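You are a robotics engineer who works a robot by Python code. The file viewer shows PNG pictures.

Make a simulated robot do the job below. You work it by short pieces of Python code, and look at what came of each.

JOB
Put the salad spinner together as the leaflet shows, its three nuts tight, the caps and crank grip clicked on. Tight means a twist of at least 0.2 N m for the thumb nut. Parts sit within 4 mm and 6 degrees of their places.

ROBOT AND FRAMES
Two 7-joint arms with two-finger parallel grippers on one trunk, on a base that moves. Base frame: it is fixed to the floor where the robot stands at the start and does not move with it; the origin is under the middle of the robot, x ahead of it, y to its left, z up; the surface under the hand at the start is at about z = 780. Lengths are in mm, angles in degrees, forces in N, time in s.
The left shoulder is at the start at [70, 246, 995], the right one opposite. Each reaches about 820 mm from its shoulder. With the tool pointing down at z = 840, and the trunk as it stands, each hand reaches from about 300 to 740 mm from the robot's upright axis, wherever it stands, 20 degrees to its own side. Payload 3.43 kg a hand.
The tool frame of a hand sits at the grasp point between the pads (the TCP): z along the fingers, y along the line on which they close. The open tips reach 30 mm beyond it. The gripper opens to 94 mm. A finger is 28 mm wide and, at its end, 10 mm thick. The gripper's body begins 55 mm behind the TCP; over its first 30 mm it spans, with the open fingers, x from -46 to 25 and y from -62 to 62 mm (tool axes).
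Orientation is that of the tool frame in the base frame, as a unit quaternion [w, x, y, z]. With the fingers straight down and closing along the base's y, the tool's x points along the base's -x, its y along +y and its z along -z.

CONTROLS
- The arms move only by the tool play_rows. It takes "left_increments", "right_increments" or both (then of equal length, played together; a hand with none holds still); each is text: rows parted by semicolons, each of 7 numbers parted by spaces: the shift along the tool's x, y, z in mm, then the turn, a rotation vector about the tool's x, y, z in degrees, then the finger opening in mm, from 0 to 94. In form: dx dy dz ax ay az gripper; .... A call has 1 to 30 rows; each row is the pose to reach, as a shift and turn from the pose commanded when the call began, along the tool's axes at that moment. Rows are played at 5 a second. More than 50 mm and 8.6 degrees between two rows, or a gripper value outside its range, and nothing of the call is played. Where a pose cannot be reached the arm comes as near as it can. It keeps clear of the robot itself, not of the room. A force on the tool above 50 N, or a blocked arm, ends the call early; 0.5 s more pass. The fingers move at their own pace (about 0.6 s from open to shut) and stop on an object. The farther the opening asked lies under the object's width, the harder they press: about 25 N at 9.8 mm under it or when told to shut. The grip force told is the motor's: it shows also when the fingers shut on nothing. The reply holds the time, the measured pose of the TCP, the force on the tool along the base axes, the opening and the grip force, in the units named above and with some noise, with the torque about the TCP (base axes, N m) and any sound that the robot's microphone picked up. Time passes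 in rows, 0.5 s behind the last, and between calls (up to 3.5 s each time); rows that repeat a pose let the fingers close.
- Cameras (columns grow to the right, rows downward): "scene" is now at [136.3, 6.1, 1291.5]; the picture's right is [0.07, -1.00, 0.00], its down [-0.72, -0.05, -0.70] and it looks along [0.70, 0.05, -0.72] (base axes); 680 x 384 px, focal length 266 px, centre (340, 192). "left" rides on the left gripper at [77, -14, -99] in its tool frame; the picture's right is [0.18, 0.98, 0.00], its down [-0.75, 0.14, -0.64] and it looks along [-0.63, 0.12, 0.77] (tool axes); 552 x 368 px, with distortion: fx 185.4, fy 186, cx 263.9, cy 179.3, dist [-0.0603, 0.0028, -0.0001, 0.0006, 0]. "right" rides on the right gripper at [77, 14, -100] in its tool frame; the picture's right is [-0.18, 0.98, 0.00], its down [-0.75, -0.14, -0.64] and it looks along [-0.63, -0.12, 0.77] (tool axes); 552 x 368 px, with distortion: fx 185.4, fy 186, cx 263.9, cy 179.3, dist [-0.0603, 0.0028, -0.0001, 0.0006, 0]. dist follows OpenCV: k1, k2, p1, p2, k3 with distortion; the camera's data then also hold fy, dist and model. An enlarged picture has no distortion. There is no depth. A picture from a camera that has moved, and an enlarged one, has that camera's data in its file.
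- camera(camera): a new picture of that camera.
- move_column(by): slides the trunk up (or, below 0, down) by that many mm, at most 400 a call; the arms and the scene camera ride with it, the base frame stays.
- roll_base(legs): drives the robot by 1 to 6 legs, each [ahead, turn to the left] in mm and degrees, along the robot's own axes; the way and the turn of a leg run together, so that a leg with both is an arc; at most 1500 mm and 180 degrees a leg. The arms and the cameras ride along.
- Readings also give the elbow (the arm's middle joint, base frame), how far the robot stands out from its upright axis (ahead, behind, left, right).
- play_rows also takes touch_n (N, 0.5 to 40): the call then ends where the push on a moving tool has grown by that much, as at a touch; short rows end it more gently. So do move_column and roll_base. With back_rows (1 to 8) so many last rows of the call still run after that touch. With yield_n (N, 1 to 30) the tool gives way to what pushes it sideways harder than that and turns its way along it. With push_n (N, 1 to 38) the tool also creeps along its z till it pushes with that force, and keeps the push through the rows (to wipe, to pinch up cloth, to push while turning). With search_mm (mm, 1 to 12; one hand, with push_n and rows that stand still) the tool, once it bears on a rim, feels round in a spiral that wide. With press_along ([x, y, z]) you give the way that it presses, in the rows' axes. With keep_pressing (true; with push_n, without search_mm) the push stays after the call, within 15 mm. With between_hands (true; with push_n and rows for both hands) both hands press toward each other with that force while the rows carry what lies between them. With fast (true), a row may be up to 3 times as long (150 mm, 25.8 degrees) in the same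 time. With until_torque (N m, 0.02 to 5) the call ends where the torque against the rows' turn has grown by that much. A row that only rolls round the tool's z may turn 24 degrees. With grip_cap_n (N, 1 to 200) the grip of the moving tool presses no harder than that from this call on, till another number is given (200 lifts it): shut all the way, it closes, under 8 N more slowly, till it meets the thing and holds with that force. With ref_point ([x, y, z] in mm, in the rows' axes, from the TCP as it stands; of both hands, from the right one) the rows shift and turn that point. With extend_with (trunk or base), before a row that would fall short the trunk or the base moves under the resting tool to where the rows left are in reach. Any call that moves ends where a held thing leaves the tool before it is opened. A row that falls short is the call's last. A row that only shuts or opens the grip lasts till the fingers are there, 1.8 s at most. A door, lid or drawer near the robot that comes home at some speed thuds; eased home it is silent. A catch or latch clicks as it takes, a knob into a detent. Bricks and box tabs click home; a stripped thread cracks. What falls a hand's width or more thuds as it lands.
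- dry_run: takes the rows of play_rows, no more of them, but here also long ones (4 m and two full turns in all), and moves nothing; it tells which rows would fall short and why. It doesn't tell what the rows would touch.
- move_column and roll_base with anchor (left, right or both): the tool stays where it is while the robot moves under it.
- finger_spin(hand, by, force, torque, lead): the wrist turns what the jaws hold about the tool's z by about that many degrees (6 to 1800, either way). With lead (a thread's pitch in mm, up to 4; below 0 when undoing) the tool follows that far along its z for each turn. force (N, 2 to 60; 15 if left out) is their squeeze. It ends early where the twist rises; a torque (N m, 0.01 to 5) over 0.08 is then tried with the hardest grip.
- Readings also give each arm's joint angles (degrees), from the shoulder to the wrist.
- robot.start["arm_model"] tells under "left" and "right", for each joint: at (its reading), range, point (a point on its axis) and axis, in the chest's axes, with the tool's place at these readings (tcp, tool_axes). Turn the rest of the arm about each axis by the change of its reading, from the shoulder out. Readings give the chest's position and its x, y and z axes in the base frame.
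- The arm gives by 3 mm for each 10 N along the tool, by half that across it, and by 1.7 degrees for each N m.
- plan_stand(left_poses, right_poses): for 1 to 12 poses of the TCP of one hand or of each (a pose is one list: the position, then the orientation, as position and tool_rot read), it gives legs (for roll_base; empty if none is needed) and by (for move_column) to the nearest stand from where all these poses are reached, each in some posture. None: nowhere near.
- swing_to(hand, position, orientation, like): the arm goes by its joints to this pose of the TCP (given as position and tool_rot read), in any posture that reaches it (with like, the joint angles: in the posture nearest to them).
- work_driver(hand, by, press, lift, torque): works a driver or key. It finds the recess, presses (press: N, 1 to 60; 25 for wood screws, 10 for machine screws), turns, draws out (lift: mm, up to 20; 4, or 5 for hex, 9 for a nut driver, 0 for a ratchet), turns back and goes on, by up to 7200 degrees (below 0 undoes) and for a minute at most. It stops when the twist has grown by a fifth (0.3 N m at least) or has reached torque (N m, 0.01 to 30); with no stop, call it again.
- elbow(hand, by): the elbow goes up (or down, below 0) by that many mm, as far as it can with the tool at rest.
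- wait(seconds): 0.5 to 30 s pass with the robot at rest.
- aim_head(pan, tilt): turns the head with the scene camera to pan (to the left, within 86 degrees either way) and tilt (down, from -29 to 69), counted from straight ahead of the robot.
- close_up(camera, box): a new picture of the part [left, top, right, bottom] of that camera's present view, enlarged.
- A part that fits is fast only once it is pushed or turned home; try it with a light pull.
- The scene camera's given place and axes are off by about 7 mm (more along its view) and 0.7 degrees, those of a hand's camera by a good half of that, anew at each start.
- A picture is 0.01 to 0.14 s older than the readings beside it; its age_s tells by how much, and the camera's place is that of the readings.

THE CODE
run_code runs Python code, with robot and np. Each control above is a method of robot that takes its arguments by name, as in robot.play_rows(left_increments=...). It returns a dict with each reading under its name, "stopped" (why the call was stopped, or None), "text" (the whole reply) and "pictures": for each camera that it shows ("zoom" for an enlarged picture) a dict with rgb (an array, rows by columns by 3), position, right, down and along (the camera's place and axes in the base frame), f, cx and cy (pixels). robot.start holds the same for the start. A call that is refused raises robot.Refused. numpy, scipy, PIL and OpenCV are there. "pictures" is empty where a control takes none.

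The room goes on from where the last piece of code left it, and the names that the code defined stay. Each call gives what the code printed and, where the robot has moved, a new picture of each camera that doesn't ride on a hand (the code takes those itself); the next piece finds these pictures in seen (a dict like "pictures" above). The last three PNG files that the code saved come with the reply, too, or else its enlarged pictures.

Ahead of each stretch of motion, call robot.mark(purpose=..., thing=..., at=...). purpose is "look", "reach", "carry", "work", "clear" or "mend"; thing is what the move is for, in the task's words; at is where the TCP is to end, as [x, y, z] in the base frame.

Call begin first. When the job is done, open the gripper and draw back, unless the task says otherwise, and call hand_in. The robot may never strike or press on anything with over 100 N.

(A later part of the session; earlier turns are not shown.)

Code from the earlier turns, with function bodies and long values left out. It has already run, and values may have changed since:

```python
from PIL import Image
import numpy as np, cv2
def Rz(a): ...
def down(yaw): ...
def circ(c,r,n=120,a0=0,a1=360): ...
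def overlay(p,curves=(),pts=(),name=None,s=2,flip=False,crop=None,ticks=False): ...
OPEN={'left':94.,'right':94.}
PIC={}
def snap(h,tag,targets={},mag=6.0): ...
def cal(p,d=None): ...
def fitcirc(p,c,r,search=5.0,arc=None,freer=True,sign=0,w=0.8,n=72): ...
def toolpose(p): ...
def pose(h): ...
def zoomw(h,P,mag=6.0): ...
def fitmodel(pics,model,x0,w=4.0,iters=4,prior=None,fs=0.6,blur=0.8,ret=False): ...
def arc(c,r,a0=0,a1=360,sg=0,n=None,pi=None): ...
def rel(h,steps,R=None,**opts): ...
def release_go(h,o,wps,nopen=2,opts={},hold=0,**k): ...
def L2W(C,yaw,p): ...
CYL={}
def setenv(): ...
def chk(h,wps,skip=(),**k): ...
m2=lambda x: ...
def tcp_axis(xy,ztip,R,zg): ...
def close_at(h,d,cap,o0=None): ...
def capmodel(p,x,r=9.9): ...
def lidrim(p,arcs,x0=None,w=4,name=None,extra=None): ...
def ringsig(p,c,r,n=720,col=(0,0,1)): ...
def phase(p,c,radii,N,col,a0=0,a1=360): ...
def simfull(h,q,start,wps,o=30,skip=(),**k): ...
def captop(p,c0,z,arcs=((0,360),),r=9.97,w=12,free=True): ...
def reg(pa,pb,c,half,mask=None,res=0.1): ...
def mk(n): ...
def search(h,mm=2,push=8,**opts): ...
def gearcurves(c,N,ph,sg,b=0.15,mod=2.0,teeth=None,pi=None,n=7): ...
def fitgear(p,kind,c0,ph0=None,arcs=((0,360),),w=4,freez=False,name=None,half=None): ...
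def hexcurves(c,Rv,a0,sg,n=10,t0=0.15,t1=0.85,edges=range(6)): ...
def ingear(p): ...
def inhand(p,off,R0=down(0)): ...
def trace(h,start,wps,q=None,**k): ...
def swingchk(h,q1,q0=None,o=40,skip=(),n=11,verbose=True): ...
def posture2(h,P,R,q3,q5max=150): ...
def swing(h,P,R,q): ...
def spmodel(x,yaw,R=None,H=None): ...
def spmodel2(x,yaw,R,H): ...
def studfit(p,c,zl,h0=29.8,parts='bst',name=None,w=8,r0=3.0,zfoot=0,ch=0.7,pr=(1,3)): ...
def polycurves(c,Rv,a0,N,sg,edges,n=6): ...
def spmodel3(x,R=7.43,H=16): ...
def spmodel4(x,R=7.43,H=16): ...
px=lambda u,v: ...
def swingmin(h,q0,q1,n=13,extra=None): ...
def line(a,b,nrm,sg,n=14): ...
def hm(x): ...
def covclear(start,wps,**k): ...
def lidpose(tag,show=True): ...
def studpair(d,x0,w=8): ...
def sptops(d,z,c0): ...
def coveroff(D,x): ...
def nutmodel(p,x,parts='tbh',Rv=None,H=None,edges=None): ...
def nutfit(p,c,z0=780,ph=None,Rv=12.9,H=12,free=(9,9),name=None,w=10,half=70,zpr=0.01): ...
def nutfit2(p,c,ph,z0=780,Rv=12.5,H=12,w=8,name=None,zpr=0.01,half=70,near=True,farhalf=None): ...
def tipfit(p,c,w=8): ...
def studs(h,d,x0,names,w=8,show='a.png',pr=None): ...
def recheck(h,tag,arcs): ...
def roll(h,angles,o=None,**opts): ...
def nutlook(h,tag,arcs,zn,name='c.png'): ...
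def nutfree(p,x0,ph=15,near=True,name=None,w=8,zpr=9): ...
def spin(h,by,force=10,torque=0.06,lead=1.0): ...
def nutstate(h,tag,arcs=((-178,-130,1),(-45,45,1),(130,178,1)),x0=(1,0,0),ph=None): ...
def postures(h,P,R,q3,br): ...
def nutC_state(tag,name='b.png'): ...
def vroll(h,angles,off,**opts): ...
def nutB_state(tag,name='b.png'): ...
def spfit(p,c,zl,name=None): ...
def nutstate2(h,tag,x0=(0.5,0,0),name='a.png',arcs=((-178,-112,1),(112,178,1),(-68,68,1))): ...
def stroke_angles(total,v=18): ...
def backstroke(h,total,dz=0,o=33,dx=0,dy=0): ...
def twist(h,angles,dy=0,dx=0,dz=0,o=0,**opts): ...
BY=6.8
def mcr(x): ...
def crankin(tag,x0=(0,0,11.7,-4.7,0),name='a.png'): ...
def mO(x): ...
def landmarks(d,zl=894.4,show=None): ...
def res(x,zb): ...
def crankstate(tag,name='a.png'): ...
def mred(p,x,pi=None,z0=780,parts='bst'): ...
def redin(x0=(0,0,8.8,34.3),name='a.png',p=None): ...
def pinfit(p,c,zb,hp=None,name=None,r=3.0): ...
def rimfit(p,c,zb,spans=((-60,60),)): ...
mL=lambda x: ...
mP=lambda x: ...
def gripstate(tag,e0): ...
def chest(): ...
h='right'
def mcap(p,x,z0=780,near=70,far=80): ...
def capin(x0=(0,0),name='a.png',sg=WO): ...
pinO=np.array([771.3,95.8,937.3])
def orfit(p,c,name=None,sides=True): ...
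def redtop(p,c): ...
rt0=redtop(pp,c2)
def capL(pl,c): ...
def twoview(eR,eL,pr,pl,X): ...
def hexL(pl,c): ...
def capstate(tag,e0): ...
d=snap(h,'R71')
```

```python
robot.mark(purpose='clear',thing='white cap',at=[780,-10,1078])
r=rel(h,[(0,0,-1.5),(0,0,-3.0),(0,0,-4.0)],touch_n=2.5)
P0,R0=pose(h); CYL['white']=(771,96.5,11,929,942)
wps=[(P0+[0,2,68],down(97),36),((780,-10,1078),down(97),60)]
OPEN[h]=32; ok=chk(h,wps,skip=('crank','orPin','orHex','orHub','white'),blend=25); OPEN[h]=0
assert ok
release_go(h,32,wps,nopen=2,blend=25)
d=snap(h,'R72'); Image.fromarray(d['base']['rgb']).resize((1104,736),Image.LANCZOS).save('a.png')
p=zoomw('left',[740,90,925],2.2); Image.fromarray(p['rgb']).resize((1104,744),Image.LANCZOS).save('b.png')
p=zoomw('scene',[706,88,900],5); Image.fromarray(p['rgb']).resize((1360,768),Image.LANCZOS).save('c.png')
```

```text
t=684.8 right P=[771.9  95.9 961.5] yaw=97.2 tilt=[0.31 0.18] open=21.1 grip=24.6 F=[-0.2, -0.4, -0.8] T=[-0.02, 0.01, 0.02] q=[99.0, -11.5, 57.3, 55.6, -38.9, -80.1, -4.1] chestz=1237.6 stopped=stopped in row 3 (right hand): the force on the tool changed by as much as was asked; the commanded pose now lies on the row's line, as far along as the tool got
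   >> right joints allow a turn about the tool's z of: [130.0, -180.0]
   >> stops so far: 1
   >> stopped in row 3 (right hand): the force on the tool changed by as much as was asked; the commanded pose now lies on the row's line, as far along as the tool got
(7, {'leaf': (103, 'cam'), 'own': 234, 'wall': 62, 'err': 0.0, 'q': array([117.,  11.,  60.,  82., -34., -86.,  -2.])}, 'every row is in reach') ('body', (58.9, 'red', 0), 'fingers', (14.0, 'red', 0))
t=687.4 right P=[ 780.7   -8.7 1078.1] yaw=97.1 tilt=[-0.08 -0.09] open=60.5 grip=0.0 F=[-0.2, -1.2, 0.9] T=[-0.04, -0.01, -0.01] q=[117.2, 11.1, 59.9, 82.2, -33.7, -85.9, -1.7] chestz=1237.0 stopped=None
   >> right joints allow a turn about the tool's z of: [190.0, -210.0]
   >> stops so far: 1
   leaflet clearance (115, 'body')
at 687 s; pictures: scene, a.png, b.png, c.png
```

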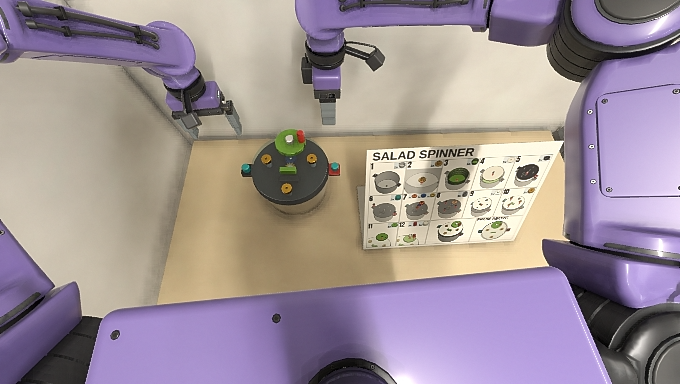

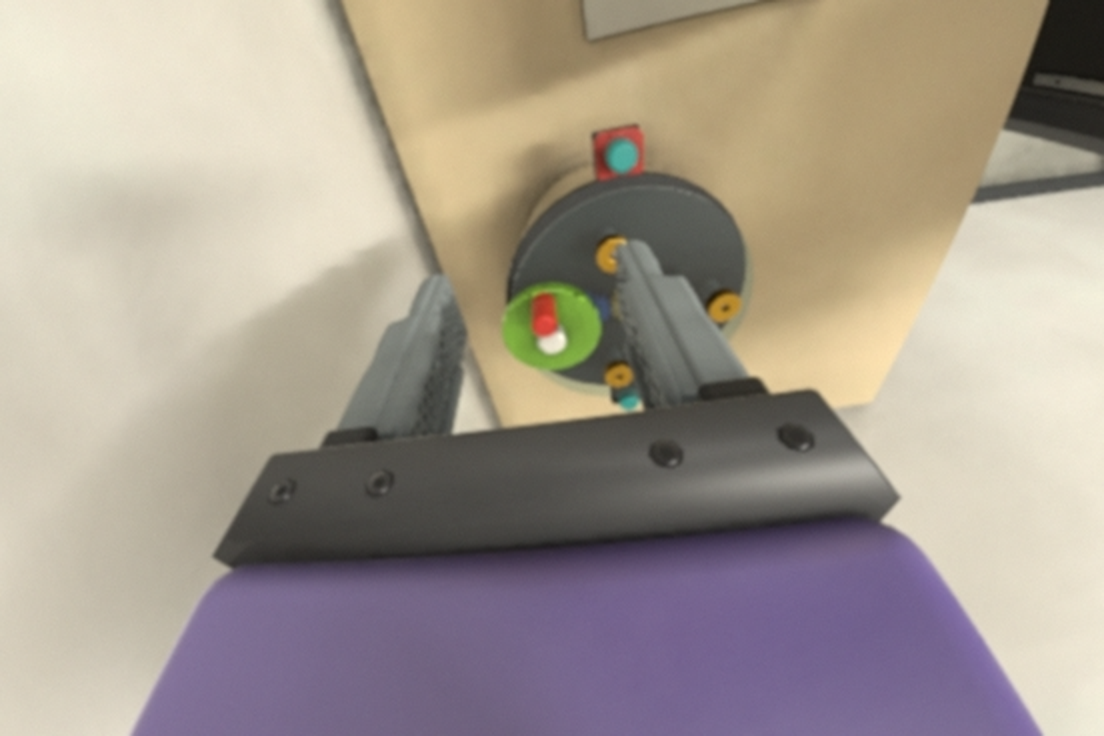

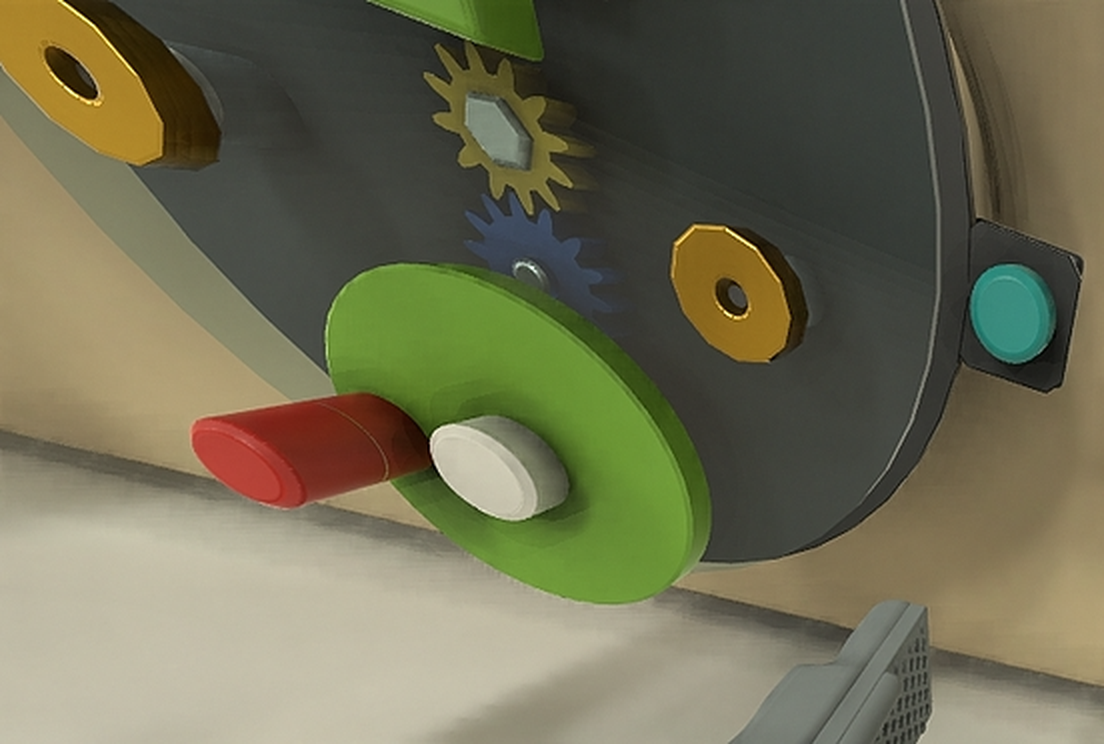

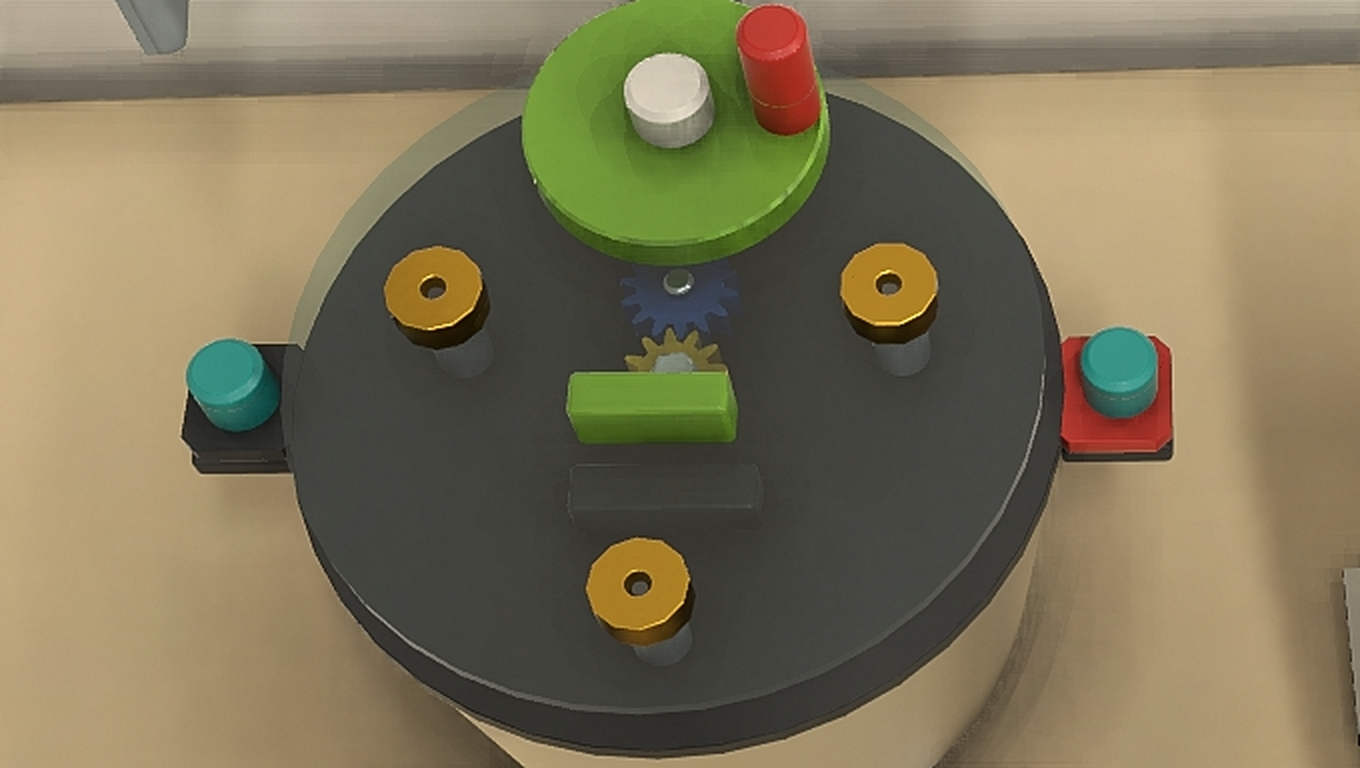

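```python
S=cal(zoomw('scene',[716,88,915],4.2)); 
x=lidrim(S,[(-178,-110,1),(110,178,1),(-70,-45,1),(45,70,1)],w=8); print('lid',x)
cl=captop(S,L2W(x,BY,(0,116,16))[:2],x[2]+16.5,w=8); cr=captop(S,L2W(x,BY,(0,-116,16))[:2],x[2]+16.5,w=8)
by=np.degrees(np.arctan2(cl[1]-cr[1],cl[0]-cr[0]))-90; print('lid yaw',by,'cap span',np.hypot(*(cl[:2]-cr[:2])))
Tl=lambda c:Rz(by).T@(np.r_[c[:2],0]-np.r_[(cl[:2]+cr[:2])/2,0])
pts=[]
for n,(u,v,z,r_) in dict(nutL=(12.45,58.1,32.9,12.3),nutR=(12.45,-58.1,32.9,12.3),nutN=(-71.6,0,32.9,12.3),crank=(65.2,0,33.4,39.5),white=(65.2,0,47.4,9),red=(65.2,-30,68.5,7)).items():
    c=np.r_[(cl[:2]+cr[:2])/2,x[2]]+Rz(by)@np.array([u,v,z]); pts.append(circ(c,r_))
    f=fitcirc(S,c,r_,search=2.5,freer=False); print(n,'off its place by',(Tl(f[0])[:2]-[u,v]).round(1))
overlay(S,[np.concatenate(pts)],name='a.png',s=2)
pl=cal(zoomw('left',[745,120,925],2.6)); 
nl=nutfit2(pl,(712,146),7,z0=915.6,zpr=0.01,half=60)
aa=np.degrees(np.arctan2(pl['position'][1]-96,pl['position'][0]-771))
m=lambda y:[arc((y[0],y[1],y[2]+0.3),39.5,aa-60,aa+60,0),arc((y[0],y[1],y[2]+11),39.5,aa+85,aa+125,0),arc((y[0],y[1],y[2]+11),39.5,aa+215,aa+275,0)]
y=fitmodel(pl,m,[771,96,917],w=10,iters=6); overlay(pl,[np.concatenate([v[0] for v in m(y)])],name='b.png',s=2)
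print('crank bottom z',y[2],'crank-nutL distance',np.hypot(*(y[:2]-nl[:2])),'nominal',np.hypot(65.2-12.45,58.1))
```

```text
fit [704.01  88.25 896.69] sd [0.39 0.23 0.86] rms px 0.60 ok 76/92
lid [704.01  88.25 896.69]
  fit [690.   201.99   9.69] sd [0.29 0.36 0.32] rms px 0.17 ok 46/90
  fit [717.3  -26.02  10.43] sd [0.22 0.15 0.13] rms px 0.47 ok 83/90
lid yaw 6.828624662699113 cap span 229.637171064037
nutL off its place by [1.9 0.4]
nutR off its place by [1.7 0.8]
nutN off its place by [2.  0.8]
crank off its place by [0.2 0.6]
white off its place by [1.6 0.9]
red off its place by [2.3 0.7]
  fit [712.18 147.55 915.6  -26.97] sd [0.11 0.07 0.01 1.56] rms px 0.37 ok 56/56
  fit [779.67  85.64 904.83] sd [0.34 0.55 0.72] rms px 0.55 ok 37/56
crank bottom z 904.8322478067656 crank-nutL distance 91.58012355597549 nominal 78.47402436475397
at 687 s; pictures: a.png, b.png
```

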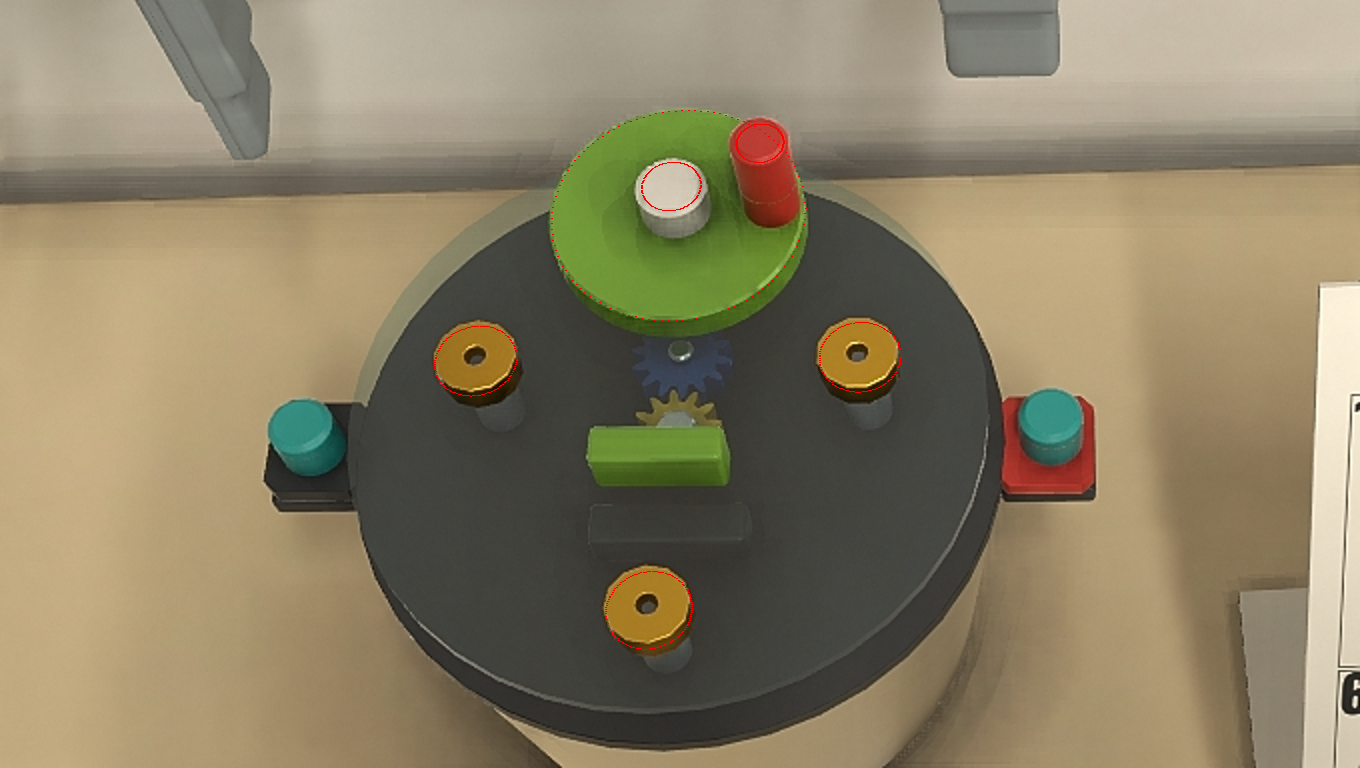

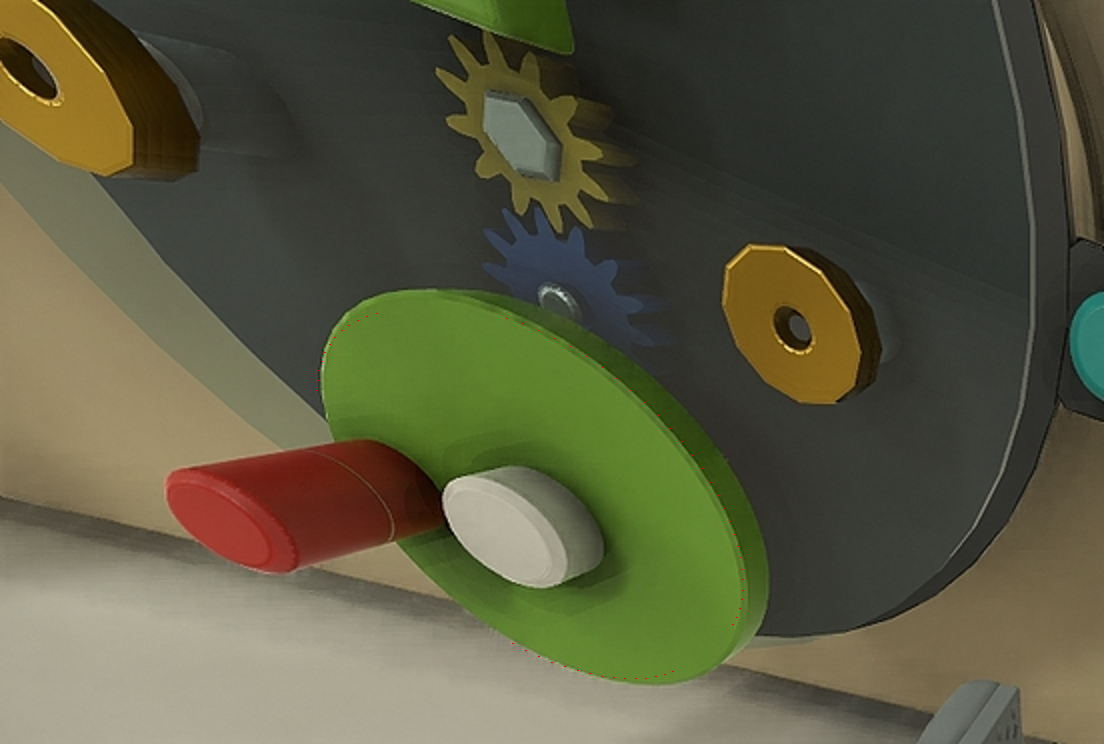

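```python
GS=(1,-2,1)
cO=np.r_[nl[:2],0]+Rz(6.8)@np.array([65.2-12.45,-58.1,0]); print(cO)
m=lambda y:[arc((cO[0]+y[0],cO[1]+y[1],y[2]+0.3),39.5,aa-60,aa+60,GS),arc((cO[0]+y[0],cO[1]+y[1],y[2]+11),39.5,aa+85,aa+125,GS),arc((cO[0]+y[0],cO[1]+y[1],y[2]+11),39.5,aa+215,aa+275,GS)]
y=fitmodel(pl,m,[0,0,917],w=6,iters=6,prior=[0.5,0.5,99]); overlay(pl,[np.concatenate([v[0] for v in m(y)])],name='b.png',s=2)
print('crank bottom above the cover',y[2]-915.6)
```

```text
[771.44  96.1    0.  ]
  fit [ -0.17   0.99 915.06] sd [0.16 0.24 0.31] rms px 0.33 ok 56/56
crank bottom above the cover -0.5400619242341236
at 687 s; pictures: b.png
```

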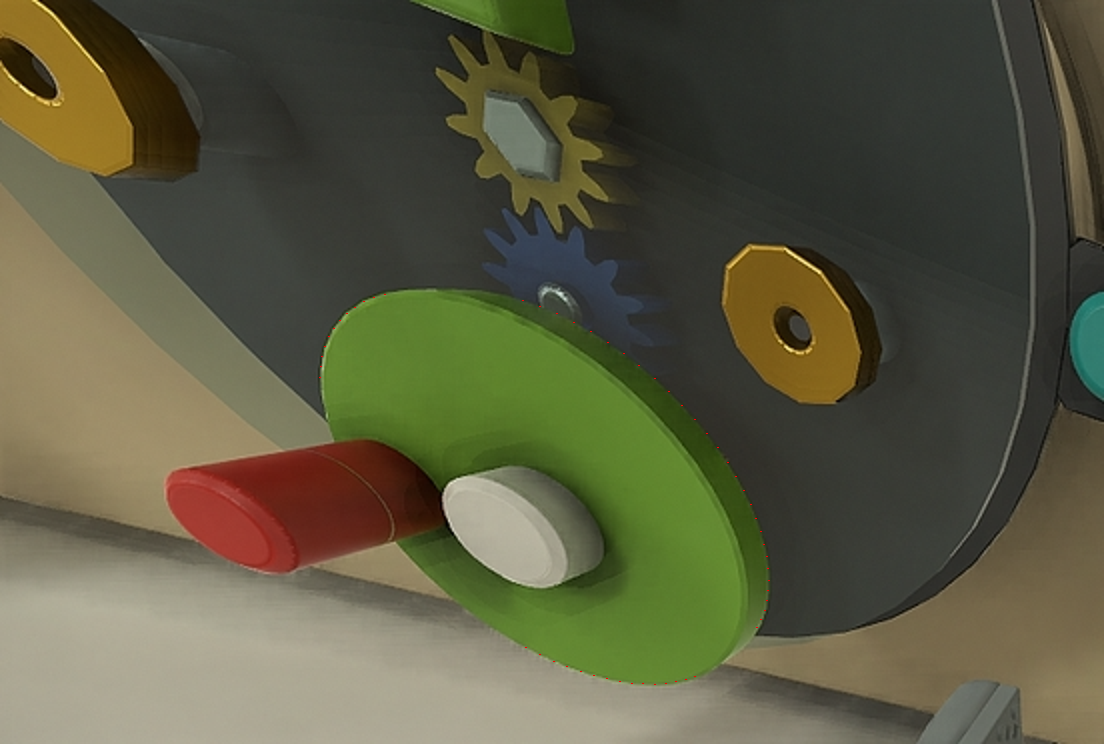

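Request:
hand_in()

```text
Handed in.
```

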